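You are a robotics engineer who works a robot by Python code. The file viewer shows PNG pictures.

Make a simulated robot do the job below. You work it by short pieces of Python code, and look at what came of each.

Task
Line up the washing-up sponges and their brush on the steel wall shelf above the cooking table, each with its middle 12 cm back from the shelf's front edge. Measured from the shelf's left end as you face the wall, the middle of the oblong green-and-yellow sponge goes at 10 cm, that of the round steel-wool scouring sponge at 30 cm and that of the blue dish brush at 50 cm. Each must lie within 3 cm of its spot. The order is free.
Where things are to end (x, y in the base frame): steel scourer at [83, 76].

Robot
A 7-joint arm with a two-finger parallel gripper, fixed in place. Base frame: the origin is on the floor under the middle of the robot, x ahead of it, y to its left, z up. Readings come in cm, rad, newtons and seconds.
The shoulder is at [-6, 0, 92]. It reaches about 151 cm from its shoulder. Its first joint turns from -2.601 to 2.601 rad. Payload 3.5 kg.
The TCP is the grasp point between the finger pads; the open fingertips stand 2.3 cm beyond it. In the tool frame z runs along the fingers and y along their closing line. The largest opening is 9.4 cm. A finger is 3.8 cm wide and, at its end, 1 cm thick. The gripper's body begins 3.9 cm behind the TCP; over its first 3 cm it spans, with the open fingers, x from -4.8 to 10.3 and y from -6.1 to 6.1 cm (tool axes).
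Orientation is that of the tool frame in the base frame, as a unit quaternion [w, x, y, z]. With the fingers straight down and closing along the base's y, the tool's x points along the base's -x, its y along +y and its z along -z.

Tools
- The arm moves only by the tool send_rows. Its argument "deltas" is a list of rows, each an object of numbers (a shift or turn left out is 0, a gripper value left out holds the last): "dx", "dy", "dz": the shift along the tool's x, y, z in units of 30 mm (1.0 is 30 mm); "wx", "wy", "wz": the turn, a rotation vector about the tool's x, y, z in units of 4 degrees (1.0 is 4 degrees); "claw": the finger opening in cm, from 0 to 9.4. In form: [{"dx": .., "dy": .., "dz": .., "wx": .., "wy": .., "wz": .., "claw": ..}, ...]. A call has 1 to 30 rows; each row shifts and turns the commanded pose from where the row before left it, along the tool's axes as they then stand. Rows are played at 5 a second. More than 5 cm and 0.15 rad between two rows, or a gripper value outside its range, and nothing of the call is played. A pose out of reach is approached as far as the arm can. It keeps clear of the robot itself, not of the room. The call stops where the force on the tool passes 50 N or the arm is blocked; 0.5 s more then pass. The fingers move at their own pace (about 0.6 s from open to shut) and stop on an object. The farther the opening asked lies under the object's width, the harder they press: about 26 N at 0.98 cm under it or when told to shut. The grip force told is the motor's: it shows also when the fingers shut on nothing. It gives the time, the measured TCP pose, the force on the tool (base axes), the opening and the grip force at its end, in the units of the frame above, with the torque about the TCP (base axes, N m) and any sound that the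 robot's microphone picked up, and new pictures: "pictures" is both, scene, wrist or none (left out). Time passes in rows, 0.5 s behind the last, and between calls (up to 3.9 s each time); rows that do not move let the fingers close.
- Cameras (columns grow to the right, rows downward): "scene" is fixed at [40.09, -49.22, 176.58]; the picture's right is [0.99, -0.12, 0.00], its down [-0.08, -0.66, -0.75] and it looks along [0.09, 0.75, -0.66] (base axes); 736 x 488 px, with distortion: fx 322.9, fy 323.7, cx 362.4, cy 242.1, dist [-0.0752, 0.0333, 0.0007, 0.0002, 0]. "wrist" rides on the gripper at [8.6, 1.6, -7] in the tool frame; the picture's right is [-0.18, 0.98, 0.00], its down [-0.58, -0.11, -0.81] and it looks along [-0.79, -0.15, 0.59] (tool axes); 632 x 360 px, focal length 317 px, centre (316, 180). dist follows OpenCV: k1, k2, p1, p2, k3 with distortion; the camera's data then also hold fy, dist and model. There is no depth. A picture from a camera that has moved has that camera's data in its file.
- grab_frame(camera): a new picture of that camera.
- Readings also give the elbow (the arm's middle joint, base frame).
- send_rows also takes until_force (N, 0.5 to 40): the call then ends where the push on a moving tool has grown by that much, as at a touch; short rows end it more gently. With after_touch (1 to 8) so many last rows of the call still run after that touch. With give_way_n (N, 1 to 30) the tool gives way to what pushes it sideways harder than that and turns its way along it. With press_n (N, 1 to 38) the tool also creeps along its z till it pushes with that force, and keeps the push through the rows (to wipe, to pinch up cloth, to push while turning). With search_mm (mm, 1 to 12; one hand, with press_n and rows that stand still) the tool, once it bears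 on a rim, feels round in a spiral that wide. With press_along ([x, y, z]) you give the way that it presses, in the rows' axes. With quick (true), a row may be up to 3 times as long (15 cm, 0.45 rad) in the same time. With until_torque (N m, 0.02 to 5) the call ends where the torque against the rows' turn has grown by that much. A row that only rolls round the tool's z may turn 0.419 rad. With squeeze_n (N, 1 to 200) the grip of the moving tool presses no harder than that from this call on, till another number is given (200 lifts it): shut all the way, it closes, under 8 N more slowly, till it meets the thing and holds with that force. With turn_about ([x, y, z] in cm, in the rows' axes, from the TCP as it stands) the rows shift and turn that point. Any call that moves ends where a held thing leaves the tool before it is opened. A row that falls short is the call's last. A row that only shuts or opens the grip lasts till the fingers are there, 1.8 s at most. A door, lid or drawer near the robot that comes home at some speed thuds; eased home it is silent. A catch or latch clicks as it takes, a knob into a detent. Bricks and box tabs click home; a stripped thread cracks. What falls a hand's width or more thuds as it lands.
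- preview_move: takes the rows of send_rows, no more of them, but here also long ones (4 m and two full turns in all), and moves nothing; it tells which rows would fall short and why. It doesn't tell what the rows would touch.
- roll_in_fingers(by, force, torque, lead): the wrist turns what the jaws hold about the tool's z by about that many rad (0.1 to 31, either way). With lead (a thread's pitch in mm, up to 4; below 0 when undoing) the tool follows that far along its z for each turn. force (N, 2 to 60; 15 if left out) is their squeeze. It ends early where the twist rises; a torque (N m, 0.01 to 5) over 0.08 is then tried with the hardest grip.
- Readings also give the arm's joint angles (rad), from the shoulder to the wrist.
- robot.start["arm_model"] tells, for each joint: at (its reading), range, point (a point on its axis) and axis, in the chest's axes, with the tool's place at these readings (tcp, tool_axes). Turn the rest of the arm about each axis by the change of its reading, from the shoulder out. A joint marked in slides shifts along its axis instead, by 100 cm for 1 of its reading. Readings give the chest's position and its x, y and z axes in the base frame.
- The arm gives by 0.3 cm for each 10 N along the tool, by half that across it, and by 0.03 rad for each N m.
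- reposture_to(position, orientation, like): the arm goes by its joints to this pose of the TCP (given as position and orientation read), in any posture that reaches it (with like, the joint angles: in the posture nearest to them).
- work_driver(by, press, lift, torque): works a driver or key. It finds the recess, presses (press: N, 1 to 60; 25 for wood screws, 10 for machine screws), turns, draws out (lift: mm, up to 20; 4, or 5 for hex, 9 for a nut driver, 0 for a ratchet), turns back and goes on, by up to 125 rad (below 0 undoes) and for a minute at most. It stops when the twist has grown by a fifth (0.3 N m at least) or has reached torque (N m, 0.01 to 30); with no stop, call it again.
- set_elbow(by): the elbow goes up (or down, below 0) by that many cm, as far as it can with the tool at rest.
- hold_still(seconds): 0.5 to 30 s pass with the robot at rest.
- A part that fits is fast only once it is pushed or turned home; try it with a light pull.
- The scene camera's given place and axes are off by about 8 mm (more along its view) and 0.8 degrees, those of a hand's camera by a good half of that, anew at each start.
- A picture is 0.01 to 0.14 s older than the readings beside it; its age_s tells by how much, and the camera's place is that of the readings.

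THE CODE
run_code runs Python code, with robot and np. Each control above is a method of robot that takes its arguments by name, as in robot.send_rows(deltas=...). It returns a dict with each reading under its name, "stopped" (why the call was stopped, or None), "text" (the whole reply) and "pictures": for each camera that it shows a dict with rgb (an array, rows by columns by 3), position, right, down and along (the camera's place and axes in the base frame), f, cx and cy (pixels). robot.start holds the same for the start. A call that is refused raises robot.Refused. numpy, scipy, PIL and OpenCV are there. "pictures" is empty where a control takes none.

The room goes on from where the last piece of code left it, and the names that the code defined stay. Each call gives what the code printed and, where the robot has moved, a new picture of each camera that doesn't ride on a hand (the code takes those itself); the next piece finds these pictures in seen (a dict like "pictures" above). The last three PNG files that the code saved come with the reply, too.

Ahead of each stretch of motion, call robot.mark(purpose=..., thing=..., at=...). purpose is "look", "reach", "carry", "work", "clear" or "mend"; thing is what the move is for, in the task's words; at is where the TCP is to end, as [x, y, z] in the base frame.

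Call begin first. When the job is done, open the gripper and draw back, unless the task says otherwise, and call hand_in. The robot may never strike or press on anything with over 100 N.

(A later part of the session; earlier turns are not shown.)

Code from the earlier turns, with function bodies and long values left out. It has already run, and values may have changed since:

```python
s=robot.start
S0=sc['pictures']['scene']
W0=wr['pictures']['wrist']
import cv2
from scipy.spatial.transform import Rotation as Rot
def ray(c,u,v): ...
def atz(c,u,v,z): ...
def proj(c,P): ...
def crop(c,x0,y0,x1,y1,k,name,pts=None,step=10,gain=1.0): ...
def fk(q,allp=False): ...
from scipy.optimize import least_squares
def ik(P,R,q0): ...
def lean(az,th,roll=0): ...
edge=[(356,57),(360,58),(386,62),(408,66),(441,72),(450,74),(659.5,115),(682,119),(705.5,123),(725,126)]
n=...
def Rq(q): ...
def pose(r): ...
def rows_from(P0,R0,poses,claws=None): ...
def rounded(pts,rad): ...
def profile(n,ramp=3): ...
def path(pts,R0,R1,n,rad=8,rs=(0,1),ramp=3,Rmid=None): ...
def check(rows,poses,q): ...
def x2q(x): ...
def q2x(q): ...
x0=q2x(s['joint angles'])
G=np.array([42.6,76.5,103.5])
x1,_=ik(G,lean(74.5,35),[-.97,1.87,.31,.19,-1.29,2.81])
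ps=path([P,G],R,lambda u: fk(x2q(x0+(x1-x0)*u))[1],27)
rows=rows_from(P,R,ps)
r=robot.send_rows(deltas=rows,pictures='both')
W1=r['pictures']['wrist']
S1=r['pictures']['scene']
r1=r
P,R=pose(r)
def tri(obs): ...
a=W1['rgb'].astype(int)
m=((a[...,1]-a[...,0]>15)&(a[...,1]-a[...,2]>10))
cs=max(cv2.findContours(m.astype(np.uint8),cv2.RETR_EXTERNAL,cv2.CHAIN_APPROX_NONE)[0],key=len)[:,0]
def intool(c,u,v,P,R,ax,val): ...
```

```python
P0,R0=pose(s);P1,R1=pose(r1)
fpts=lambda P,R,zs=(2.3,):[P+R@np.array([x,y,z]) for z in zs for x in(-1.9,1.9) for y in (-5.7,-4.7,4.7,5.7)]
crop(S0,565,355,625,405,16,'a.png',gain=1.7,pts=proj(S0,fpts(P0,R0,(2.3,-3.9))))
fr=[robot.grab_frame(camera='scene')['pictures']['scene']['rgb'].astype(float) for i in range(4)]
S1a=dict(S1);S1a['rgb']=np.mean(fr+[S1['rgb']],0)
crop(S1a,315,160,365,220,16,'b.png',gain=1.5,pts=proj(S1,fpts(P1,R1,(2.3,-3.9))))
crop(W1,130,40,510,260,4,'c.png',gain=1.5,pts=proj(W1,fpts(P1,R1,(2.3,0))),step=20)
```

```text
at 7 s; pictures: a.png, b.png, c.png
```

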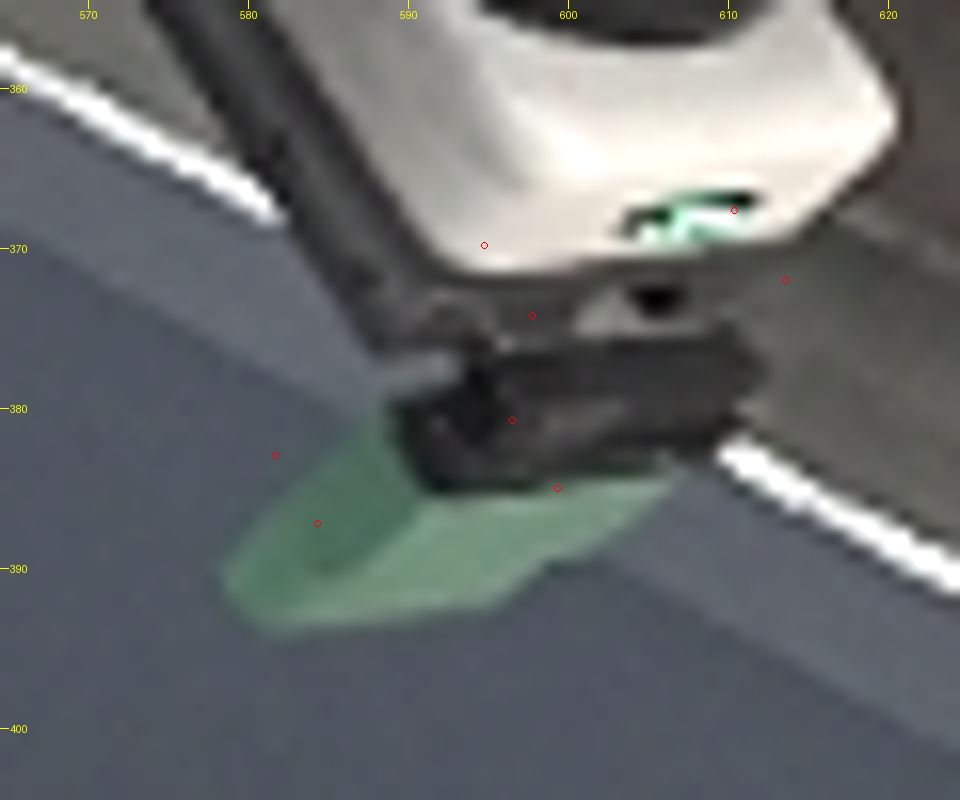

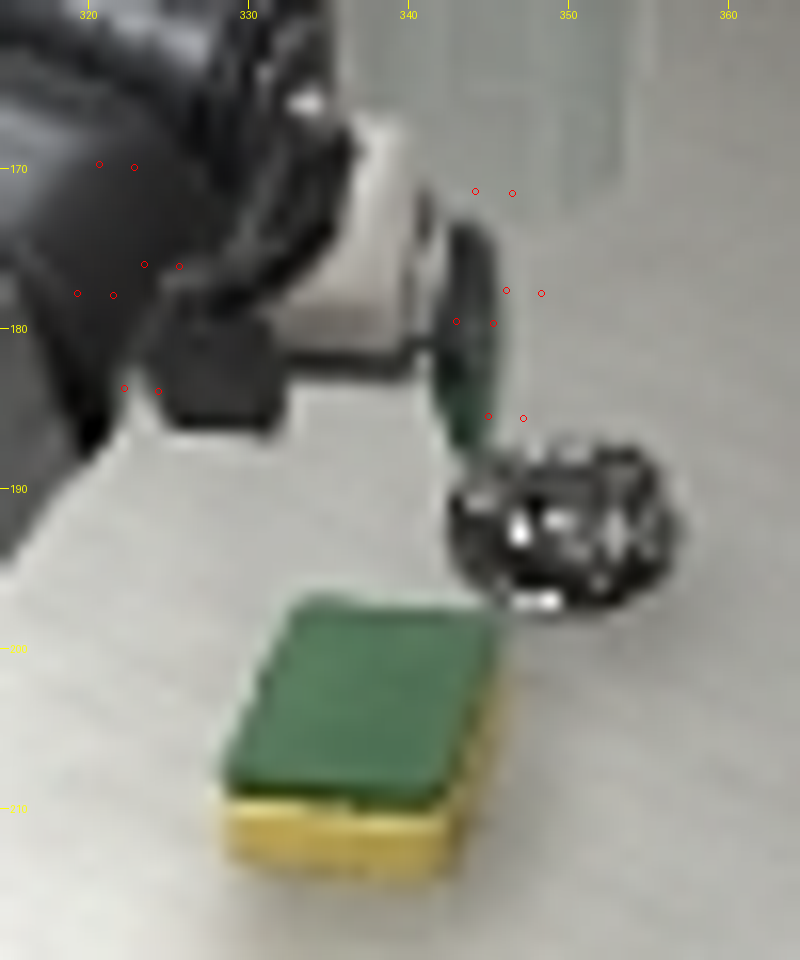

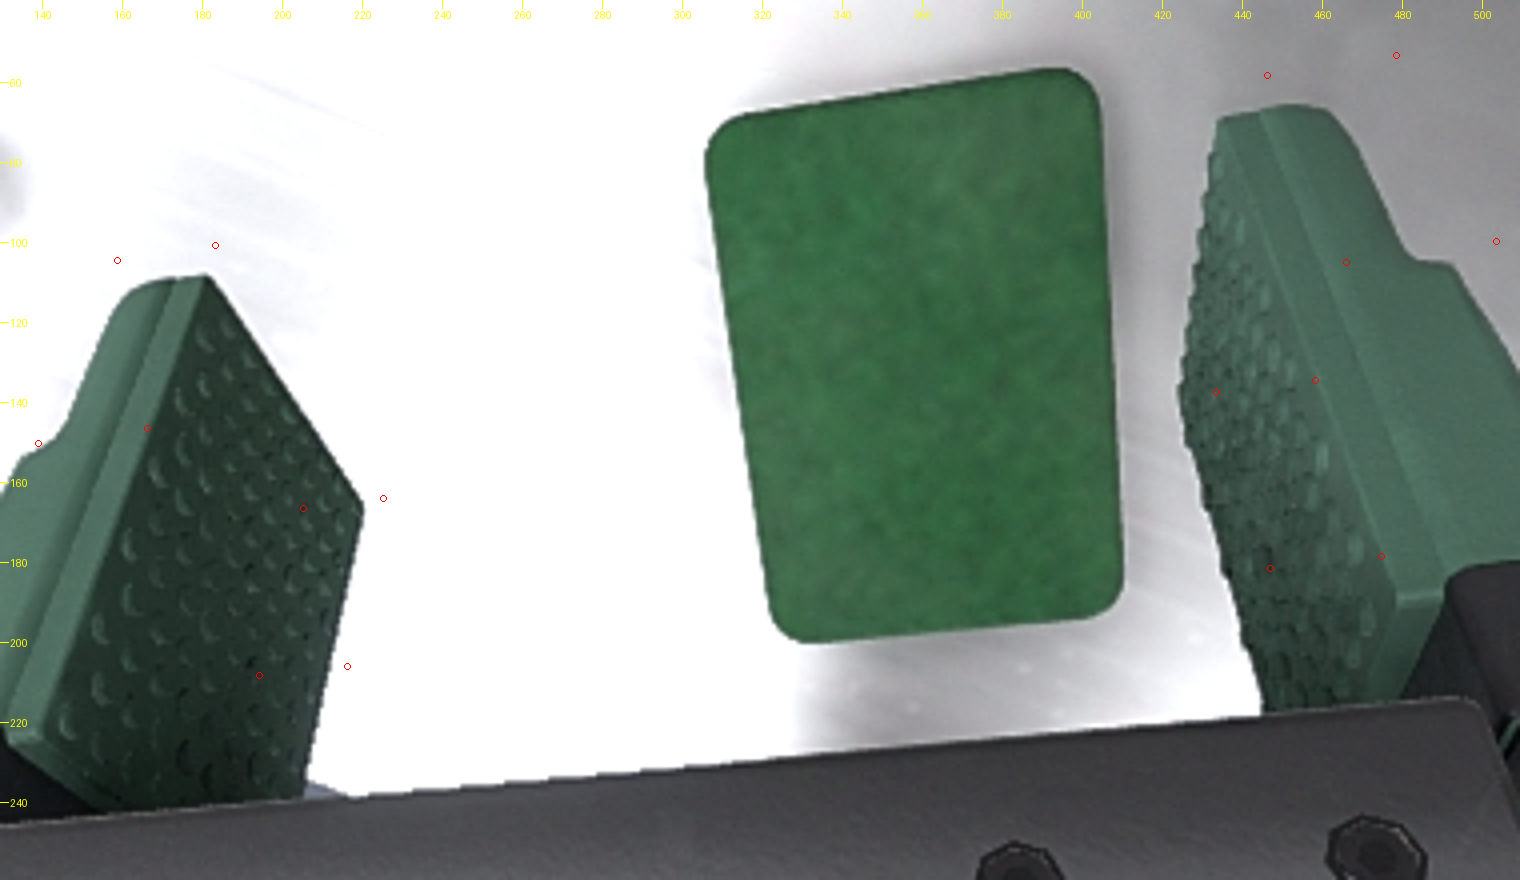

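```python
def adj(c,e):
    M=np.array([c['right'],c['down'],c['along']]).T
    M2=M@Rot.from_rotvec(np.radians(e[:3])).as_matrix(); d=dict(c)
    d['right'],d['down'],d['along']=M2.T; d['position']=np.array(c['position'])+M@np.array(e[3:6]); return d
def linres(c,uv,A,d):
    o=np.array(c['position']); N=np.cross(A-o,d);N/=np.linalg.norm(N); return [ray(c,*p)@N*c['f'] for p in uv]
names=dict(zt=89,ne=69,dn=0,az=-45.3,sx=44,sy=74.5,sh=3.2,sa=74.2,sl=9.5,sw=6.5,zs=150,cx=52,cy=88,fw=1.8,ft=2.2)
extra=[]
def res(x):
    es,ew=x[:6],x[6:12]; p=dict(zip(names,x[12:])); S=adj(S0,es);Wa=adj(W0,ew);Wb=adj(W1,ew); o=[]
    o+=list(es[:3]/.6)+list(es[3:]/[.6,.6,1.])+list(ew[:3]/.35)+list(ew[3:]/[.35,.35,.5])
    a=np.radians(p['az']);d=np.array([np.cos(a),np.sin(a),0]);n=np.array([-d[1],d[0],0]);Z=np.array([0,0,1.])
    A=n*p['ne']+Z*p['zt'];B=A+n*p['dn']; o.append(p['dn']/.3)
    o+=list(np.array(linres(S,[(319,226),(382,260),(393,266),(308,220)],A,d))/.7)+list(np.array(linres(S,[(566,359),(579,366.5),(612,384),(624,390)],B,d))/1)
    o+=list(np.array(linres(Wa,[(256,235),(430,88),(539,1)],B,d))/2.5)+list(np.array(linres(Wb,[(0,154),(112,197),(216,238)],A,d))/2)
    fw,ft=p['fw'],p['ft']; o+=[(fw-1.85)/.1,(ft-2.3)/.1]
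    o+=list(((proj(Wb,[P1+R1@np.array([x_,y,ft]) for x_ in(-fw,fw) for y in (-4.7,4.7)])-[(220.5,165.5),(424,137),(181,107.5),(434,69)])/1.5).ravel())
    o+=list(((proj(S,[P0+R0@np.array(v) for v in [(fw,-4.7,ft),(fw,-5.7,ft),(-fw,-5.7,ft)]])-[(577.8,390.3),(580.8,394.5),(595.5,392.5)])/1).ravel())
    o+=list(((proj(S,[P1+R1@np.array([-fw,5.2,ft])])-[(343.7,188)])/.7).ravel())
    b=np.radians(p['sa']);u=np.array([np.cos(b),np.sin(b),0]);v=np.array([u[1],-u[0],0]);C=np.array([p['sx'],p['sy'],p['zt']+p['sh']])
    for A_,d_,w_,s_ in [(C+u*p['sl']/2,v,[(320,67),(385,57)],[(339,197.2)]),(C-u*p['sl']/2,v,[(335,200),(398,194)],[(335,208.2)]),(C-v*p['sw']/2,u,[(307,90),(321,186)],[(330.4,203)]),(C+v*p['sw']/2,u,[(405,75),(410.3,180)],[(343.7,203)])]:
        o+=linres(Wb,w_,A_,d_)+list(np.array(linres(S,s_,A_,d_))/.5)
    o+=list(np.array(linres(S,[(336,214.2)],C-u*p['sl']/2-Z*p['sh'],v))/.5)
    K=np.array([p['cx'],p['cy'],p['zs']])
    o+=list(np.array(linres(S,edge,K,d))/.7)+list((proj(S,K)[0]-[351.5,56.3])/.7)+list(((K+30*d+12*n)[:2]-[83,76])/.35)
    o+=linres(S,[(395.5,45.7)],K,n)
    for f in extra: o+=list(f(p,S,ew,d,n,K))
    return np.array(o)
def solve():
    global sol,ES,EW,PP,SC
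    sol=least_squares(res,np.r_[np.zeros(12),list(names.values())]); sd=np.sqrt(np.diag(np.linalg.inv(sol.jac.T@sol.jac)))
    ES,EW=sol.x[:6],sol.x[6:12];PP=dict(zip(names,sol.x[12:]));SC=adj(S0,ES)
    print(sol.cost,ES,EW);print({k:(round(float(v),2),round(float(e),2)) for (k,v),e in zip(PP.items(),sd[12:])});print(sol.fun)
solve()
```

```text
6.815200429965737 [ 0.37  0.12 -0.32  0.9  -0.58  0.47] [-0.09  0.13  0.02  0.25 -0.12 -0.33]
{'zt': (90.02, 0.29), 'ne': (69.85, 0.16), 'dn': (0.02, 0.27), 'az': (-45.2, 0.26), 'sx': (44.34, 0.07), 'sy': (74.98, 0.1), 'sh': (3.55, 0.27), 'sa': (74.1, 0.56), 'sl': (9.09, 0.15), 'sw': (6.19, 0.11), 'zs': (151.05, 0.3), 'cx': (53.19, 0.26), 'cy': (88.84, 0.37), 'fw': (1.77, 0.04), 'ft': (2.32, 0.1)}
[ 0.62  0.2  -0.54  1.51 -0.96  0.47 -0.26  0.36  0.06  0.72 -0.35 -0.66
  0.06  0.29  0.18  0.24  0.23 -0.17  0.16 -0.08 -0.41  0.15  0.62 -0.41
 -0.08 -0.34 -0.18 -0.76  0.21 -0.21 -0.67  0.31  1.14  0.2   0.14 -0.27
 -0.62  0.67 -0.46  0.33 -0.31 -0.26 -0.34  0.01  0.7  -0.01 -0.01  0.17
  0.17  0.04 -0.01 -0.07 -0.13  0.72  0.05 -0.03 -0.09 -1.02  0.14  0.49
 -0.11 -0.05 -0.18  0.15 -0.18 -0.17 -0.1  -0.12  0.39 -0.22 -0.44  0.04
  0.05]
at 7 s; pictures: none, as the robot has not moved
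```

```python
G=np.array([44.3,74.95,93.5]);RG=lean(74.1,40)
P,R=pose(r)
ps=path([P,G+[0,0,5.5],G],R,RG,8,rad=3,rs=(0,.6))
rows=rows_from(P,R,ps)+[dict(dx=0.0),dict(claw=4.5),dict(dx=0.0)]
check([{**dict(dx=0,dy=0,dz=0,wx=0,wy=0,wz=0),**x} for x in rows],ps,r['joint angles'])
robot.mark(purpose='reach',thing='green-and-yellow sponge',at=G.tolist())
r=robot.send_rows(deltas=rows,squeeze_n=10,pictures='both'); print(r['text'])
W2=r['pictures']['wrist'];r2=r
crop(W2,0,0,632,360,2,'w.png',step=50)
```

```text
max step 2.0392035090845924 0.028397092326888446
min [-0.96  1.75  0.27  0.2  -1.29  2.75] max [-0.94  1.87  0.31  0.26 -1.1   2.81] end [-0.94  1.75  0.27  0.26 -1.1   2.75]
every row is in reach
clock: 11.1
position: [44.41, 74.74, 93.36]
orientation: [-0.205, 0.75, 0.564, 0.277]
contact_force: [0.4, -0.4, 2.6]
mean force: [0.07, -0.1, 0.29]
wrist_torque: [0.03, -0.02, 0.0]
opening: 5.25
grip_force: 6.3
joint angles: [-0.935, 1.752, 0.11, 0.159, 0.251, -1.093, 2.747]
elbow: [35.43, 56.25, 104.99]
joints allow a turn about the tool's z of: [0.175, -5.76]
chest position: [-6.09, 0.14, 91.88]
chest axes: [[1.0, 0.0, 0.0004], [0.0, 1.0, -0.0012], [-0.0004, 0.0012, 1.0]]
at 11 s; pictures: scene, w.png
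```

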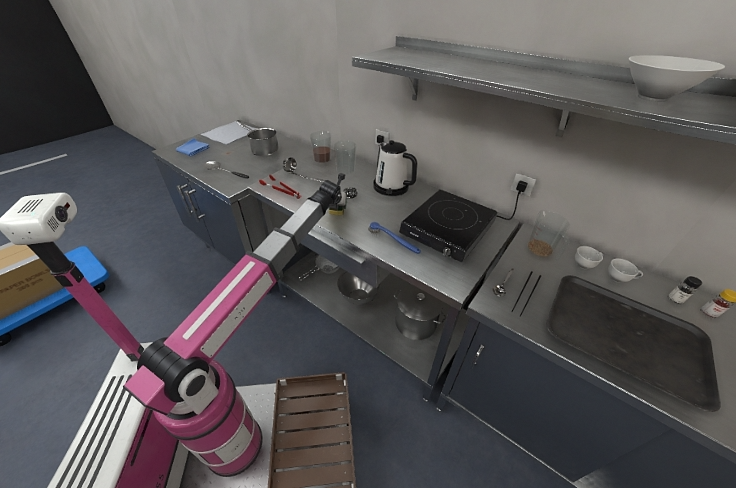

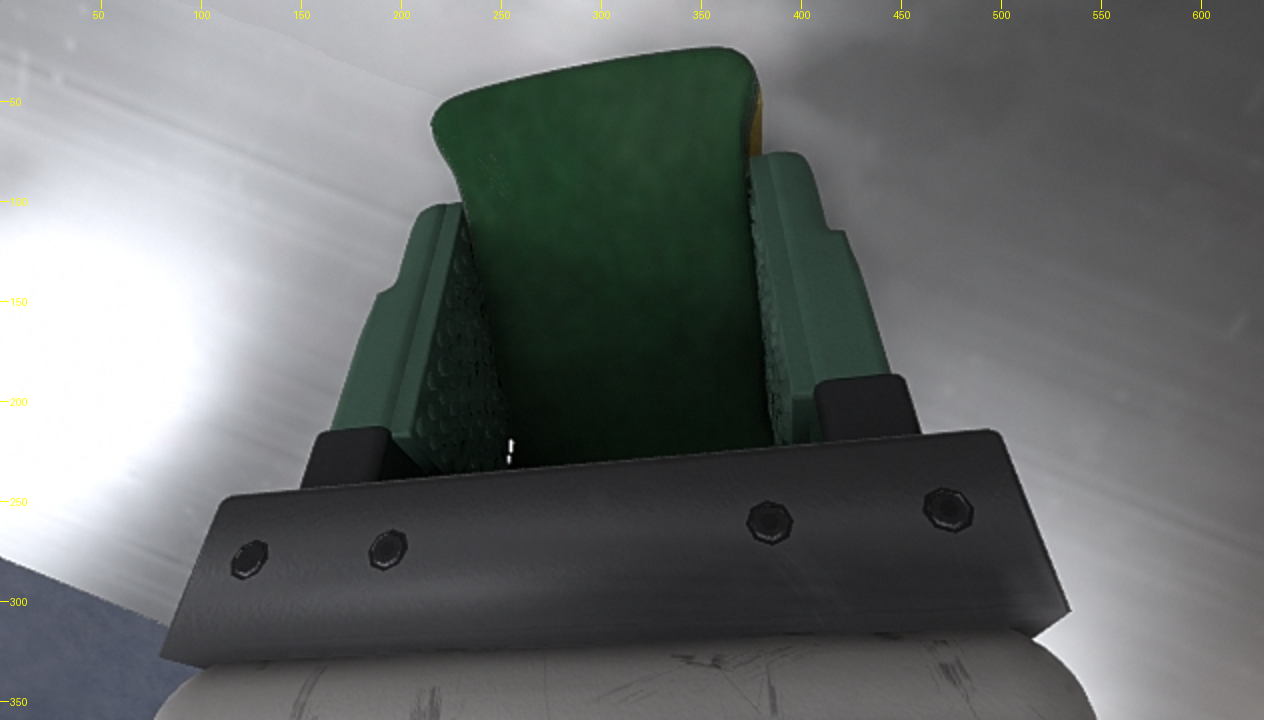

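```python
a=np.radians(PP['az']);D=np.array([np.cos(a),np.sin(a),0]);N=np.array([-D[1],D[0],0]);Z=np.array([0,0,1.])
spot=lambda l: np.array([83,76,0.])+(l-30)*D
P,R=pose(r); H=spot(10)+Z*158; RH=lean(63,40)
up=P+N*3.5; up[2]=161
ps=path([P,P+Z*12,up,H],R,RH,27,rad=[5,11],rs=(.12,.8))
rows=rows_from(P,R,ps); check(rows,ps,r['joint angles'])
print(np.array([[p@N,p[2]] for p,_ in ps]).T, 'edge',spot(10)@N-12)
```

```text
max step 3.6801961054832906 0.011445524872954175
min [-0.95  1.76  0.27  0.12 -1.63  2.75] max [-0.85  2.32  0.79  0.25 -1.1   3.01] end [-0.85  2.21  0.79  0.16 -1.53  2.94]
every row is in reach
[[ 84.18  84.18  84.18  84.2   84.3   84.49  84.72  84.95  85.18  85.41
   85.64  85.87  86.11  86.34  86.57  86.8   87.04  87.78  89.61  92.62
   96.14  99.69 103.24 106.78 109.85 111.74 112.45]
 [ 94.1   96.06  99.25 102.93 106.61 110.28 113.96 117.63 121.3  124.97
  128.65 132.32 135.99 139.67 143.34 147.01 150.68 154.28 157.41 159.32
  159.85 159.54 159.12 158.69 158.31 158.09 158.  ]] edge 100.44621431696642
at 11 s; pictures: scene
```

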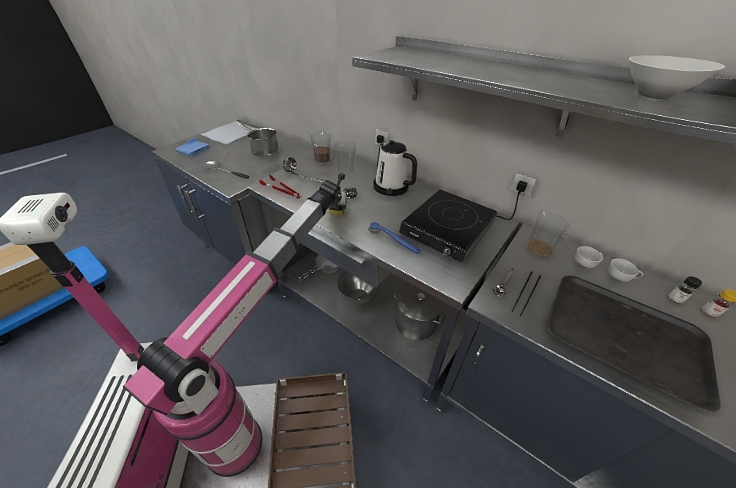

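```python
RH=lean(64,40)
ps=path([P,P+Z*12,up,H],R,RH,25,rad=[5,11],rs=(.4,1))
rows=rows_from(P,R,ps); check(rows,ps,r['joint angles'])
robot.mark(purpose='carry',thing='green-and-yellow sponge',at=(spot(10)+Z*154.4).tolist())
r=robot.send_rows(deltas=rows,pictures='both'); print(r['text'])
W3=r['pictures']['wrist'];S3=r['pictures']['scene'];r3=r
K=np.array([PP['cx'],PP['cy'],PP['zs']])
crop(W3,0,0,632,360,2,'w.png',step=50,pts=proj(adj(W3,EW),[K+D*t for t in range(0,30,3)]+[K+N*t for t in range(0,24,3)]))
P,R=pose(r)
crop(S3,340,0,460,100,10,'a.png',pts=proj(SC,fpts(P,R)))
```

```text
max step 4.01174530417548 0.012831072854486163
min [-0.94  1.76  0.27  0.17 -1.63  2.75] max [-0.85  2.32  0.79  0.25 -1.1   2.95] end [-0.85  2.21  0.79  0.17 -1.53  2.93]
every row is in reach
clock: 16.8
position: [69.19, 90.62, 157.88]
orientation: [-0.182, 0.797, 0.499, 0.287]
contact_force: [0.6, -0.4, -0.3]
wrist_torque: [0.04, 0.05, 0.01]
opening: 4.71
grip_force: 6.6
joint angles: [-0.852, 2.21, 0.384, 0.408, 0.175, -1.532, 2.93]
elbow: [59.01, 74.45, 165.33]
joints allow a turn about the tool's z of: [0.0, -5.934]
chest position: [-6.07, 0.17, 91.88]
chest axes: [[1.0, -0.0001, 0.0003], [0.0001, 1.0, -0.0016], [-0.0003, 0.0016, 1.0]]
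at 17 s; pictures: scene, w.png, a.png
```

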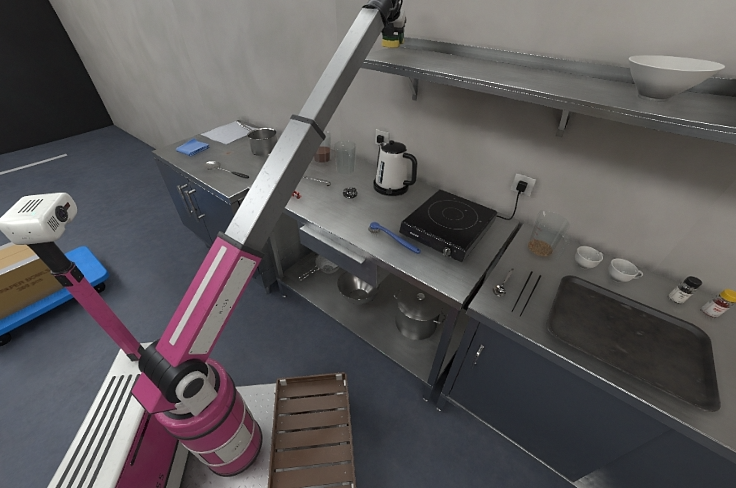

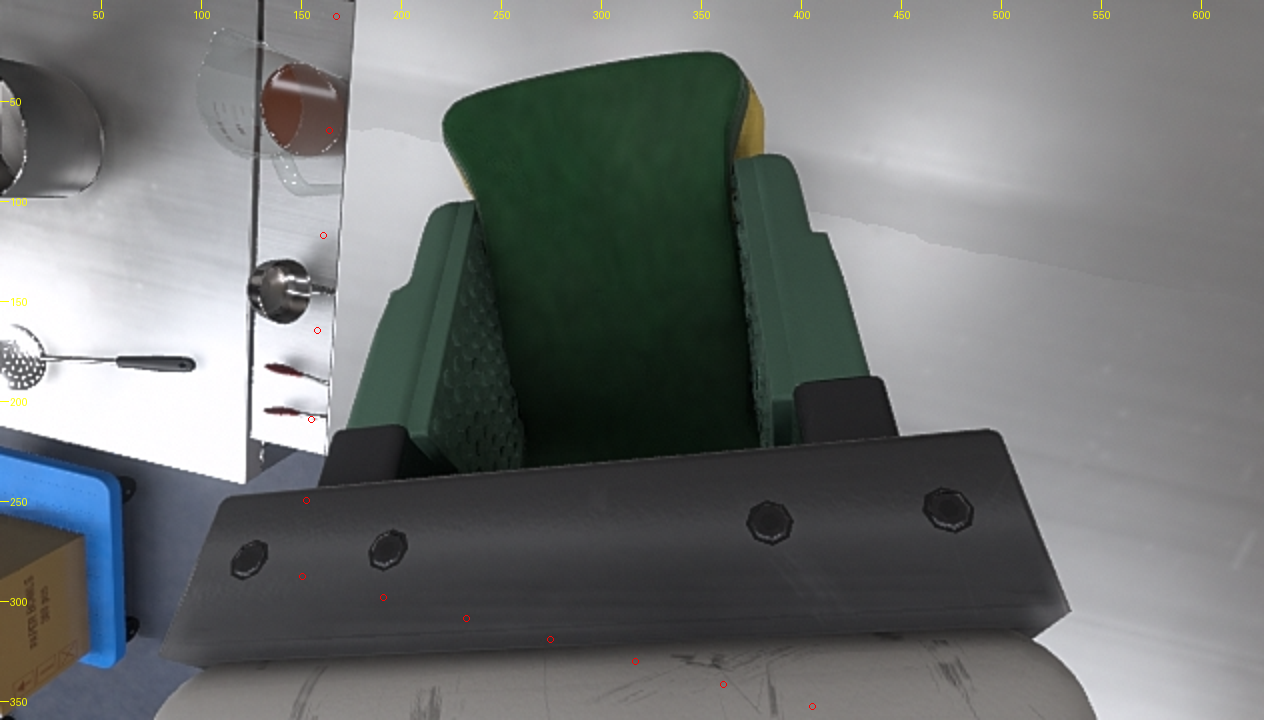

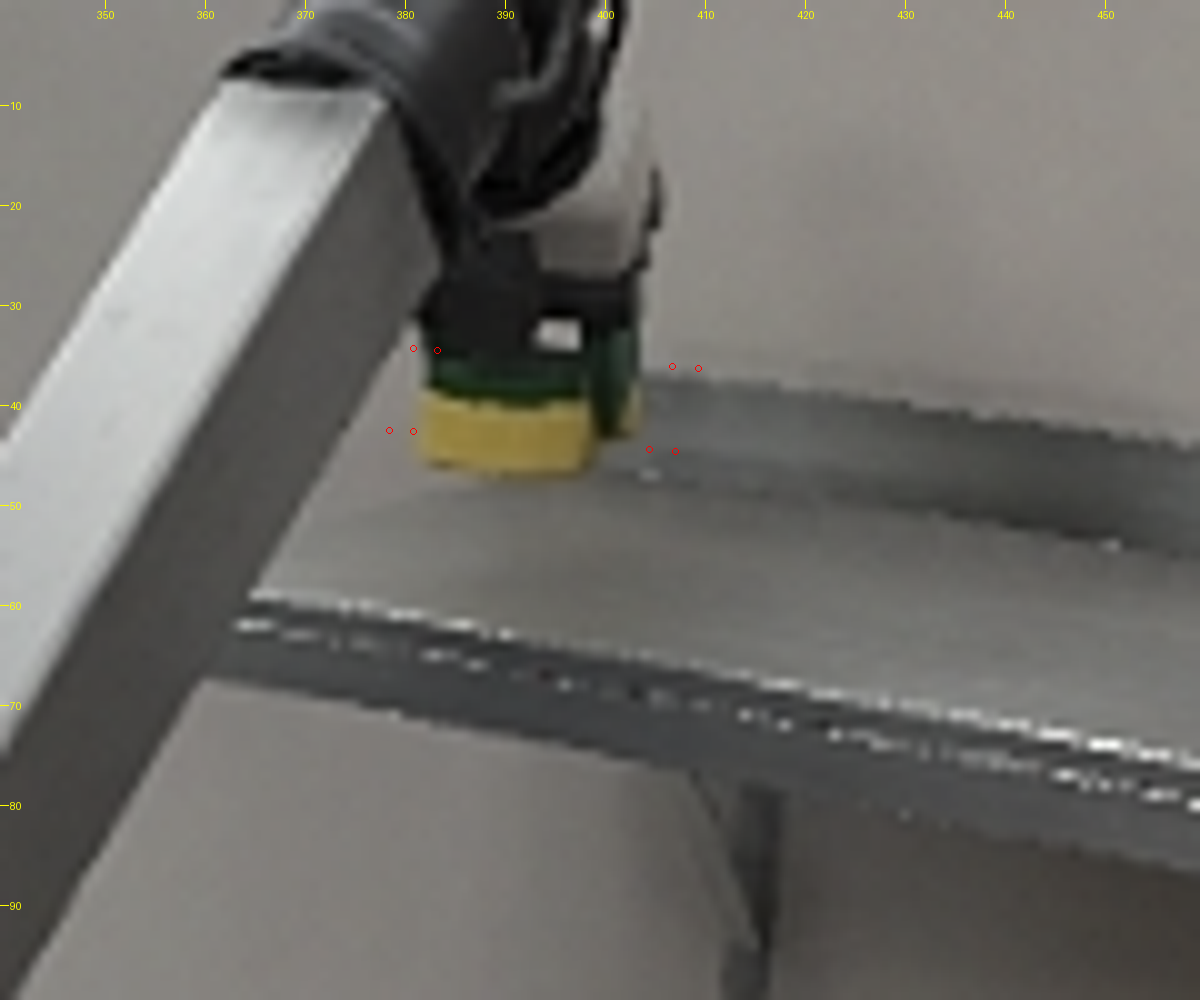

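```python
P,R=pose(r); T=spot(10)+D*.2+Z*153.7
ps=path([P,T],R,RH,10,ramp=1)
rows=rows_from(P,R,ps)
robot.mark(purpose='carry',thing='green-and-yellow sponge',at=(spot(10)+D*.2+Z*154.2).tolist())
r=robot.send_rows(deltas=rows,until_force=2.5,pictures='both'); print(r['text'])
W4=r['pictures']['wrist'];S4=r['pictures']['scene'];r4=r
crop(W4,0,0,632,360,2,'w.png',step=50,pts=proj(adj(W4,EW),[K+D*t for t in range(0,30,3)]+[K+N*t for t in range(0,24,3)]))
crop(S4,340,0,460,100,10,'a.png')
```

```text
clock: 19.3
position: [68.89, 90.18, 154.59]
orientation: [-0.179, 0.796, 0.5, 0.29]
contact_force: [1.0, -0.2, 0.9]
wrist_torque: [0.04, 0.04, -0.01]
opening: 4.74
grip_force: 7.5
joint angles: [-0.852, 2.19, 0.372, 0.396, 0.169, -1.511, 2.922]
elbow: [58.87, 73.66, 161.91]
joints allow a turn about the tool's z of: [0.0, -5.934]
chest position: [-6.08, 0.17, 91.88]
chest axes: [[1.0, 0.0, 0.0003], [0.0, 1.0, -0.0015], [-0.0003, 0.0015, 1.0]]
stopped in row 10: the force on the tool changed by as much as was asked; the commanded pose now lies on the row's line, as far along as the tool got
at 19 s; pictures: scene, w.png, a.png
```

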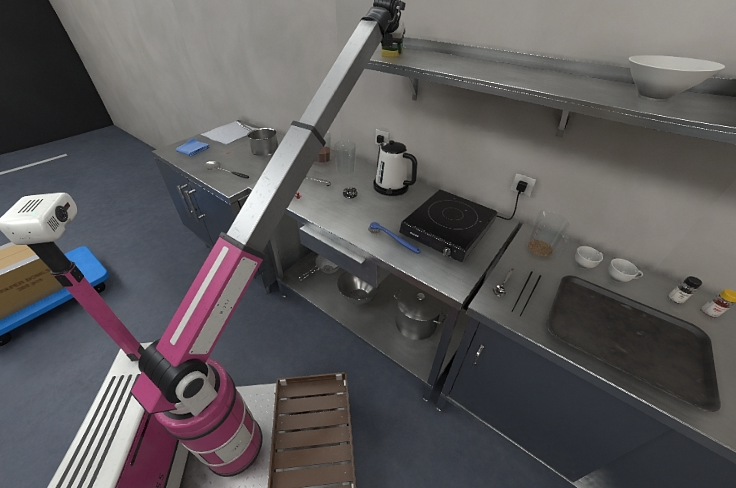

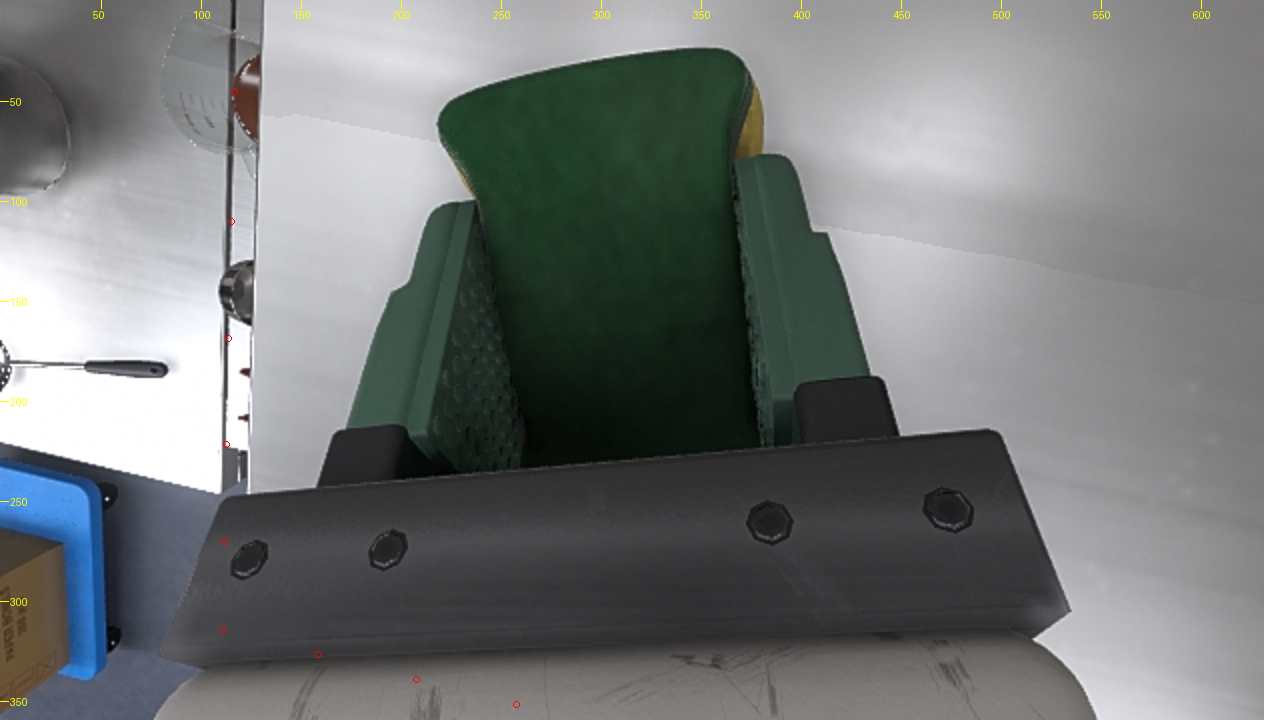

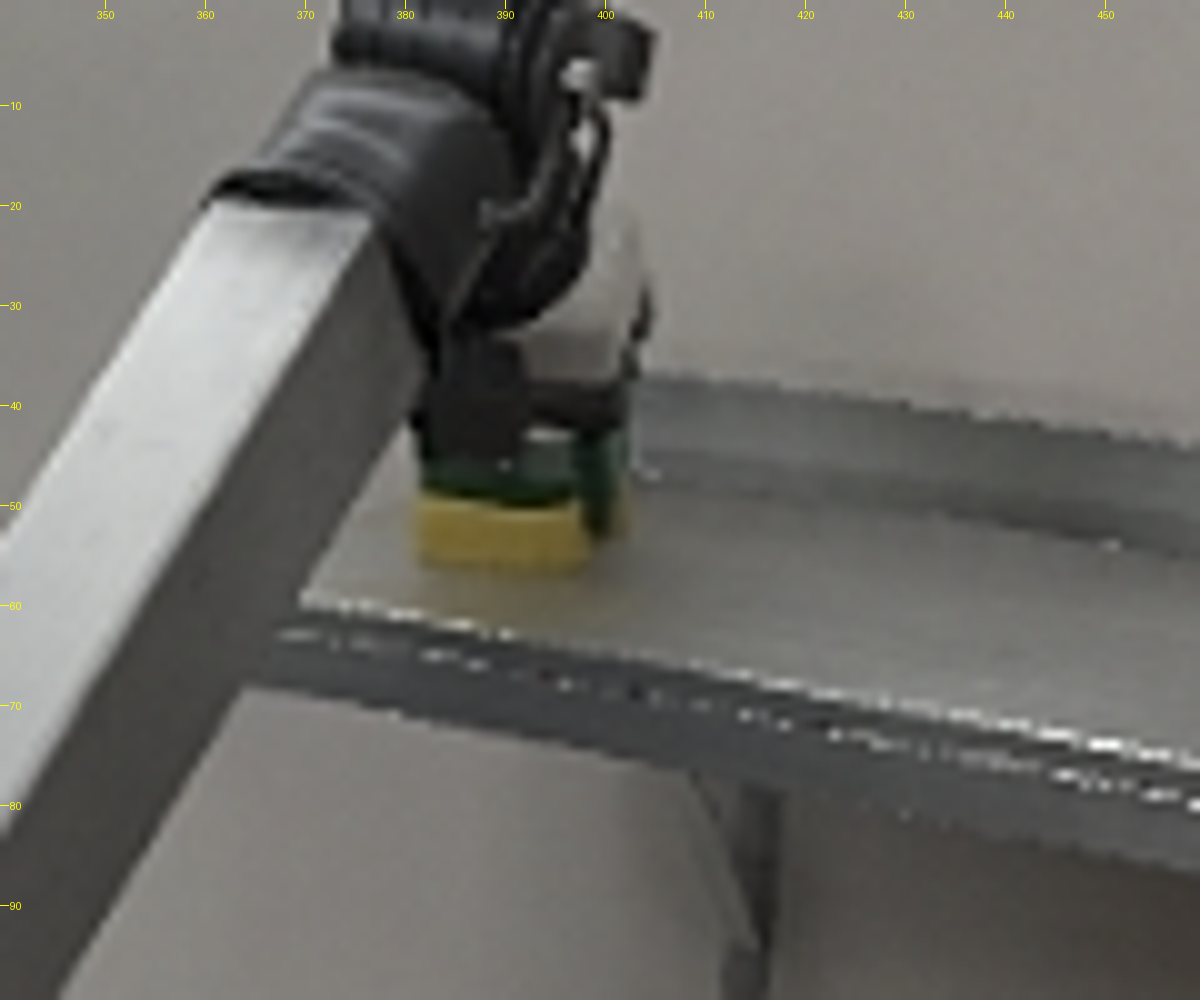

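```python
extra=[lambda p,S,ew,d,n,K: list(np.array(linres(adj(W3,ew),[(176,5),(170,100),(163.5,210)],K,n)+linres(adj(W4,ew),[(131,5),(128,100),(124,210)],K,n))/2.5)+[(p['zs']-p['zt']-61.1)/.25]]
solve()
K=np.array([PP['cx'],PP['cy'],PP['zs']]);a=np.radians(PP['az']);D=np.array([np.cos(a),np.sin(a),0]);N=np.array([-D[1],D[0],0])
P,R=pose(r);print('TCP on shelf',(P-K)@D,(P-K)@N,'spot30',K+30*D+12*N)
zt=PP['zt']
print('scourer',[atz(SC,*p,zt+1.7) for p in [(349.7,192.4),(342.4,192.4),(357,192.4)]])
print('kettle',atz(SC,390.5,186,zt+1),atz(SC,373,186,zt+1))
for nm,p,h in [('head',(374,225),4),('tail',(419.5,252),.7),('hobL',(399,232),1),('hobR',(462,261),1),('knob',(446.5,251.5),3.5)]:
    q=atz(SC,*p,zt+h);print(nm,q,q@D,q@N)
SCO=atz(SC,349.7,192.4,zt+1.7)
A1=P-R[:,2]*7.5; A2=A1-lean(64,90)[:,2]*20+D*3; PG=np.r_[SCO[:2]+np.array([.45,.9])*1.5,104.]
A3=np.r_[A2[:2]*.7+PG[:2]*.3,125]
ps=path([P,A1,A2,A3,PG],R,lean(70,40),24,rad=[4,10,10],rs=(.15,.7))
rows=rows_from(P,R,ps); check(rows,ps,r['joint angles'])
print(np.array([[p@N,p[2]] for p,_ in ps]).T, 'edge',K@N)
```

```text
8.442766654431713 [ 0.26  0.05 -0.29  1.11 -0.66  0.61] [-0.05  0.11  0.01  0.25 -0.12 -0.34]
{'zt': (89.81, 0.25), 'ne': (69.82, 0.16), 'dn': (-0.01, 0.27), 'az': (-45.08, 0.24), 'sx': (44.33, 0.07), 'sy': (74.95, 0.1), 'sh': (3.53, 0.23), 'sa': (74.1, 0.55), 'sl': (9.19, 0.14), 'sw': (6.26, 0.1), 'zs': (150.81, 0.24), 'cx': (53.36, 0.22), 'cy': (88.46, 0.28), 'fw': (1.78, 0.04), 'ft': (2.33, 0.1)}
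[ 0.44  0.08 -0.49  1.84 -1.1   0.61 -0.15  0.3   0.03  0.73 -0.35 -0.68
 -0.02  0.13  0.11  0.19  0.06 -0.1   0.24  0.02 -0.3   0.27  0.54 -0.56
 -0.07 -0.27 -0.03 -0.71  0.34 -0.04 -0.61  0.28  1.23  0.37  0.11 -0.32
 -0.61  0.68 -0.47  0.34 -0.31 -0.17 -0.35 -0.1   0.05 -0.03 -0.02  0.33
  0.2   0.06 -0.16 -0.11 -0.17  0.95  0.07 -0.04 -0.12 -1.07  0.08  0.43
 -0.16 -0.1  -0.22  0.1  -0.19 -0.18 -0.11 -0.12  0.84 -0.06  0.12 -0.87
  0.08 -0.31 -0.21  0.08  0.44  0.47  0.31 -0.41]
TCP on shelf 9.749206882810542 12.20724974573891 spot30 [ 83.04  75.69 150.81]
scourer [array([51.04, 85.72, 91.51]), array([47.5 , 86.11, 91.51]), array([54.58, 85.32, 91.51])]
kettle [72.19 90.57 90.81] [63.36 91.51 90.81]
head [58.67 56.03 93.81] 1.7511184441588497 81.11334932772114
tail [74.73 41.25 90.51] 23.55637486789371 82.04861124239665
hobL [69.08 53.96 90.81] 10.56271819889654 87.01813394026821
hobR [89.63 34.17 90.81] 39.08949036918133 87.59728070832959
knob [84.05 37.45 93.31] 32.82663813124384 85.95848428512463
max step 4.047864547281356 0.008748543397193763
min [-0.96  1.83  0.42  0.17 -1.66  2.78] max [-0.75  2.32  0.77  0.26 -1.16  2.92] end [-0.96  1.83  0.43  0.18 -1.16  2.86]
every row is in reach
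[[111.97 110.66 108.25 104.76 101.14  97.53  93.95  90.99  89.78  89.85
   90.15  90.46  90.77  91.08  91.5   92.07  92.79  93.63  94.59  95.56
   96.54  97.38  97.9   98.1 ]
 [155.21 156.87 159.22 160.34 160.35 160.34 159.68 157.28 153.47 149.48
  145.5  141.53 137.56 133.59 129.68 125.9  122.27 118.83 115.58 112.37
  109.15 106.36 104.64 104.  ]] edge 100.25088852959685
at 19 s; pictures: scene
```

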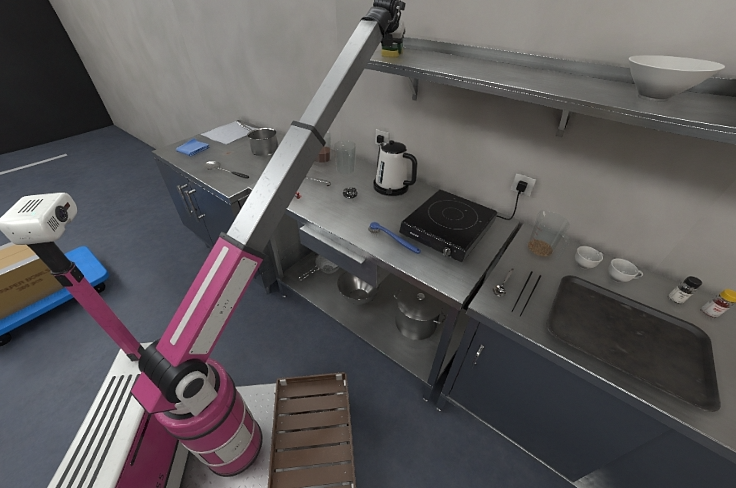

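```python
def full(rows): return [{**dict(dx=0.,dy=0.,dz=0.,wx=0.,wy=0.,wz=0.),**x} for x in rows]
P,R=pose(r);A1=P-R[:,2]*7.5
ps=path([P,A1],R,R,4,ramp=2)
robot.mark(purpose='clear',thing='green-and-yellow sponge',at=A1.tolist())
r=robot.send_rows(deltas=[dict(claw=9.4)]+rows_from(P,R,ps),pictures='wrist'); print(r['text'])
W5=r['pictures']['wrist'];r5=r
assert r['stopped'] is None and r['opening']>9
P,R=pose(r); A2=A1-lean(64,90)[:,2]*22+D*3; A3=np.r_[A2[:2]*.7+PG[:2]*.3,125]
ps=path([P,A2,A3,PG],R,lean(70,40),22,rad=[10,10],rs=(.15,.7))
rows=rows_from(P,R,ps)
robot.mark(purpose='reach',thing='steel-wool scouring sponge',at=PG.tolist())
r=robot.send_rows(deltas=rows,pictures='both'); print(r['text'])
W6=r['pictures']['wrist'];S6=r['pictures']['scene'];r6=r
crop(W5,0,0,632,360,2,'a.png',step=50)
crop(W6,0,0,632,360,2,'w.png',step=50,pts=proj(adj(W6,EW),[SCO]))
```

```text
clock: 21.1
position: [66.9, 85.98, 160.17]
orientation: [-0.183, 0.795, 0.5, 0.292]
contact_force: [0.3, -0.2, 0.0]
wrist_torque: [0.0, 0.01, -0.02]
opening: 9.37
grip_force: 0.1
joint angles: [-0.838, 2.246, 0.37, 0.393, 0.178, -1.562, 2.922]
elbow: [56.67, 69.57, 167.17]
joints allow a turn about the tool's z of: [0.0, -5.934]
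chest position: [-6.08, 0.16, 91.88]
chest axes: [[1.0, 0.0, 0.0003], [0.0, 1.0, -0.0014], [-0.0003, 0.0014, 1.0]]
clock: 25.9
position: [51.67, 86.74, 103.92]
orientation: [-0.192, 0.774, 0.535, 0.278]
contact_force: [-0.2, 0.5, 0.3]
wrist_torque: [0.01, -0.01, -0.01]
opening: 9.37
grip_force: 0.1
joint angles: [-0.956, 1.836, 0.204, 0.223, 0.176, -1.168, 2.876]
elbow: [42.11, 68.56, 114.72]
joints allow a turn about the tool's z of: [0.0, -5.76]
chest position: [-6.08, 0.17, 91.88]
chest axes: [[1.0, 0.0, 0.0004], [0.0, 1.0, -0.0015], [-0.0004, 0.0015, 1.0]]
at 26 s; pictures: scene, a.png, w.png
```

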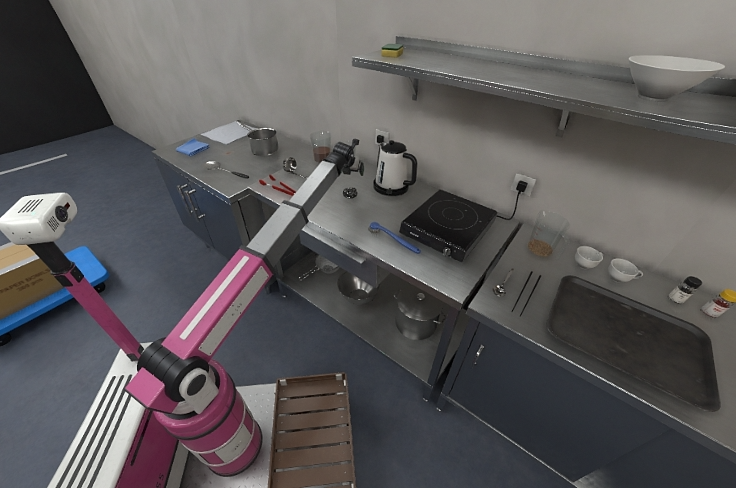

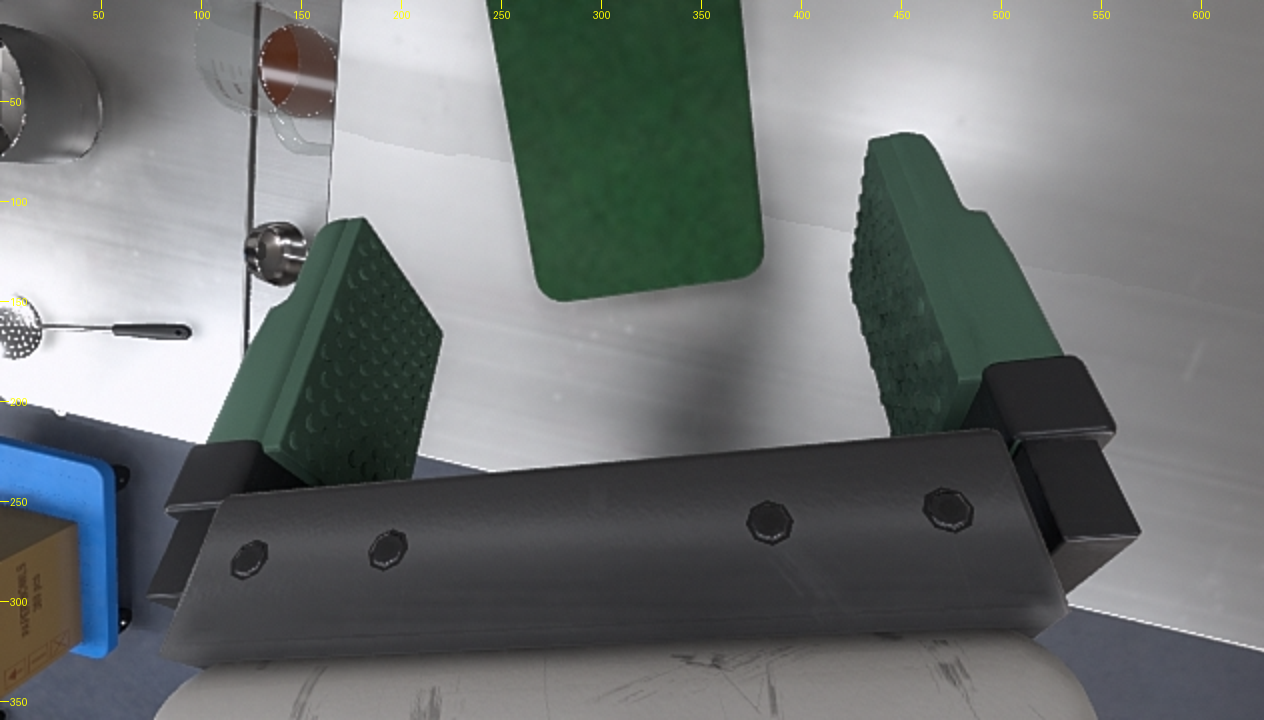

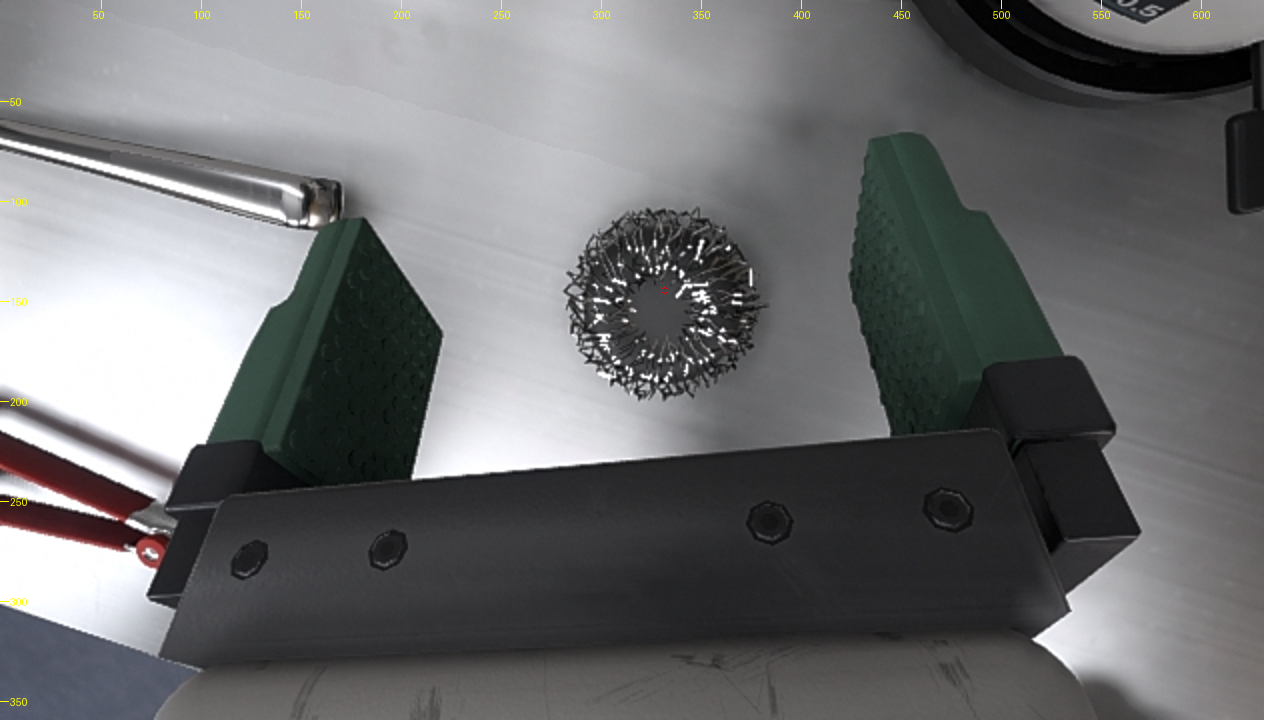

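```python
extra.append(lambda p,S,ew,d,n,K: list(np.array(linres(adj(W5,ew),[(170,5),(163,108)],K,n)+linres(adj(W5,ew),[(208,227),(244,234.5),(536,302),(630,325)],K,d)+linres(adj(W6,ew),[(0,301),(78,325.5)],n*p['ne']+Z*p['zt'],d))/2.5))
solve()
K=np.array([PP['cx'],PP['cy'],PP['zs']]);a=np.radians(PP['az']);D=np.array([np.cos(a),np.sin(a),0]);N=np.array([-D[1],D[0],0]);zt=PP['zt']
w=adj(W5,EW);e=atz(w,327,145,K[2]+3.5);u=atz(w,306,0,K[2]+3.5)-atz(w,324,130,K[2]+3.5);u/=np.linalg.norm(u);c=e+u*4.6;print('sponge',c,(c-K)@D,(c-K)@N)
w=adj(W6,EW);print(tri([(w,331,151),(SC,349.7,192.4)]))
print([atz(w,*p,zt+1.8) for p in [(331,151),(283,151),(379,151),(331,103),(331,199)]])
print('spot30',K+30*D+12*N)
crop(W6,260,80,400,220,6,'a.png')
```

```text
9.232147800613783 [ 0.29  0.05 -0.33  1.08 -0.6   0.61] [-0.09  0.06  0.    0.27 -0.14 -0.34]
{'zt': (89.78, 0.24), 'ne': (69.83, 0.16), 'dn': (-0.04, 0.26), 'az': (-45.04, 0.23), 'sx': (44.32, 0.06), 'sy': (74.96, 0.09), 'sh': (3.55, 0.23), 'sa': (74.1, 0.55), 'sl': (9.19, 0.13), 'sw': (6.26, 0.1), 'zs': (150.86, 0.21), 'cx': (53.23, 0.17), 'cy': (88.26, 0.15), 'fw': (1.78, 0.04), 'ft': (2.34, 0.1)}
[ 0.48  0.09 -0.55  1.8  -0.99  0.61 -0.26  0.18  0.01  0.76 -0.39 -0.67
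 -0.12  0.13  0.13  0.22  0.06 -0.12  0.23  0.01 -0.31  0.33  0.6  -0.52
 -0.   -0.17  0.09 -0.7   0.4  -0.02 -0.61  0.29  1.26  0.34  0.13 -0.34
 -0.59  0.68 -0.47  0.33 -0.31 -0.16 -0.34 -0.02  0.04 -0.03 -0.02  0.34
  0.21  0.05 -0.13 -0.09 -0.16  0.9   0.07 -0.03 -0.17 -1.13  0.09  0.44
 -0.16 -0.1  -0.22  0.1  -0.21 -0.2  -0.13 -0.14  0.64 -0.11 -0.22 -1.39
  0.09 -0.36 -0.29 -0.03  0.43  0.43  0.24 -0.07  0.2   0.14  0.47  0.14
 -0.2   0.07 -0.23 -0.69]
sponge [ 69.13  89.96 154.36] 10.031318277951927 12.445555875786887
(array([50.89, 85.35, 91.77]), [array([ 1.3, -0.5]), array([-0.2, -0. ])])
[array([50.76, 85.34, 91.58]), array([47.53, 87.05, 91.58]), array([53.88, 83.69, 91.58]), array([52.41, 88.41, 91.58]), array([48.98, 82.02, 91.58])]
spot30 [ 82.92  75.51 150.86]
at 26 s; pictures: a.png
```

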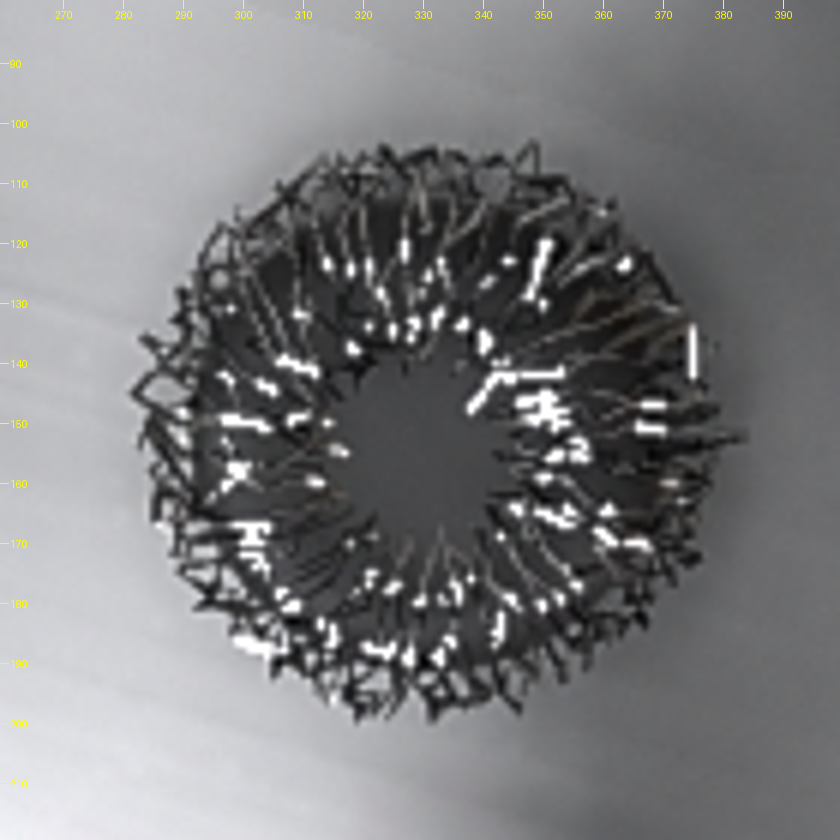

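```python
hz=lambda az: np.array([np.cos(np.radians(az)),np.sin(np.radians(az)),0])
SCO=np.array([50.8,85.35,0]);G=SCO-hz(70)*.2+Z*93.15;RG=lean(70,40)
P,R=pose(r)
ps=path([P,G+[0,0,5.5],G],R,RG,8,rad=3,rs=(0,.6))
rows=rows_from(P,R,ps)+[dict(dx=0.0),dict(claw=4.5),dict(dx=0.0)]
robot.mark(purpose='reach',thing='steel-wool scouring sponge',at=G.tolist())
r=robot.send_rows(deltas=rows,squeeze_n=10,pictures='both'); print(r['text'])
W7=r['pictures']['wrist'];S7=r['pictures']['scene'];r7=r
crop(W7,0,0,632,360,2,'w.png',step=50)
```

```text
clock: 29.9
position: [50.64, 85.19, 93.35]
orientation: [-0.198, 0.768, 0.541, 0.281]
contact_force: [-0.5, 0.7, 1.0]
mean force: [0.11, 0.05, -0.06]
wrist_torque: [0.0, 0.03, 0.0]
opening: 6.53
grip_force: 4.3
joint angles: [-0.955, 1.73, 0.183, 0.202, 0.201, -1.056, 2.831]
elbow: [41.23, 66.5, 105.23]
joints allow a turn about the tool's z of: [0.175, -5.76]
chest position: [-6.08, 0.16, 91.88]
chest axes: [[1.0, 0.0, 0.0004], [0.0, 1.0, -0.0015], [-0.0004, 0.0015, 1.0]]
at 30 s; pictures: scene, w.png
```

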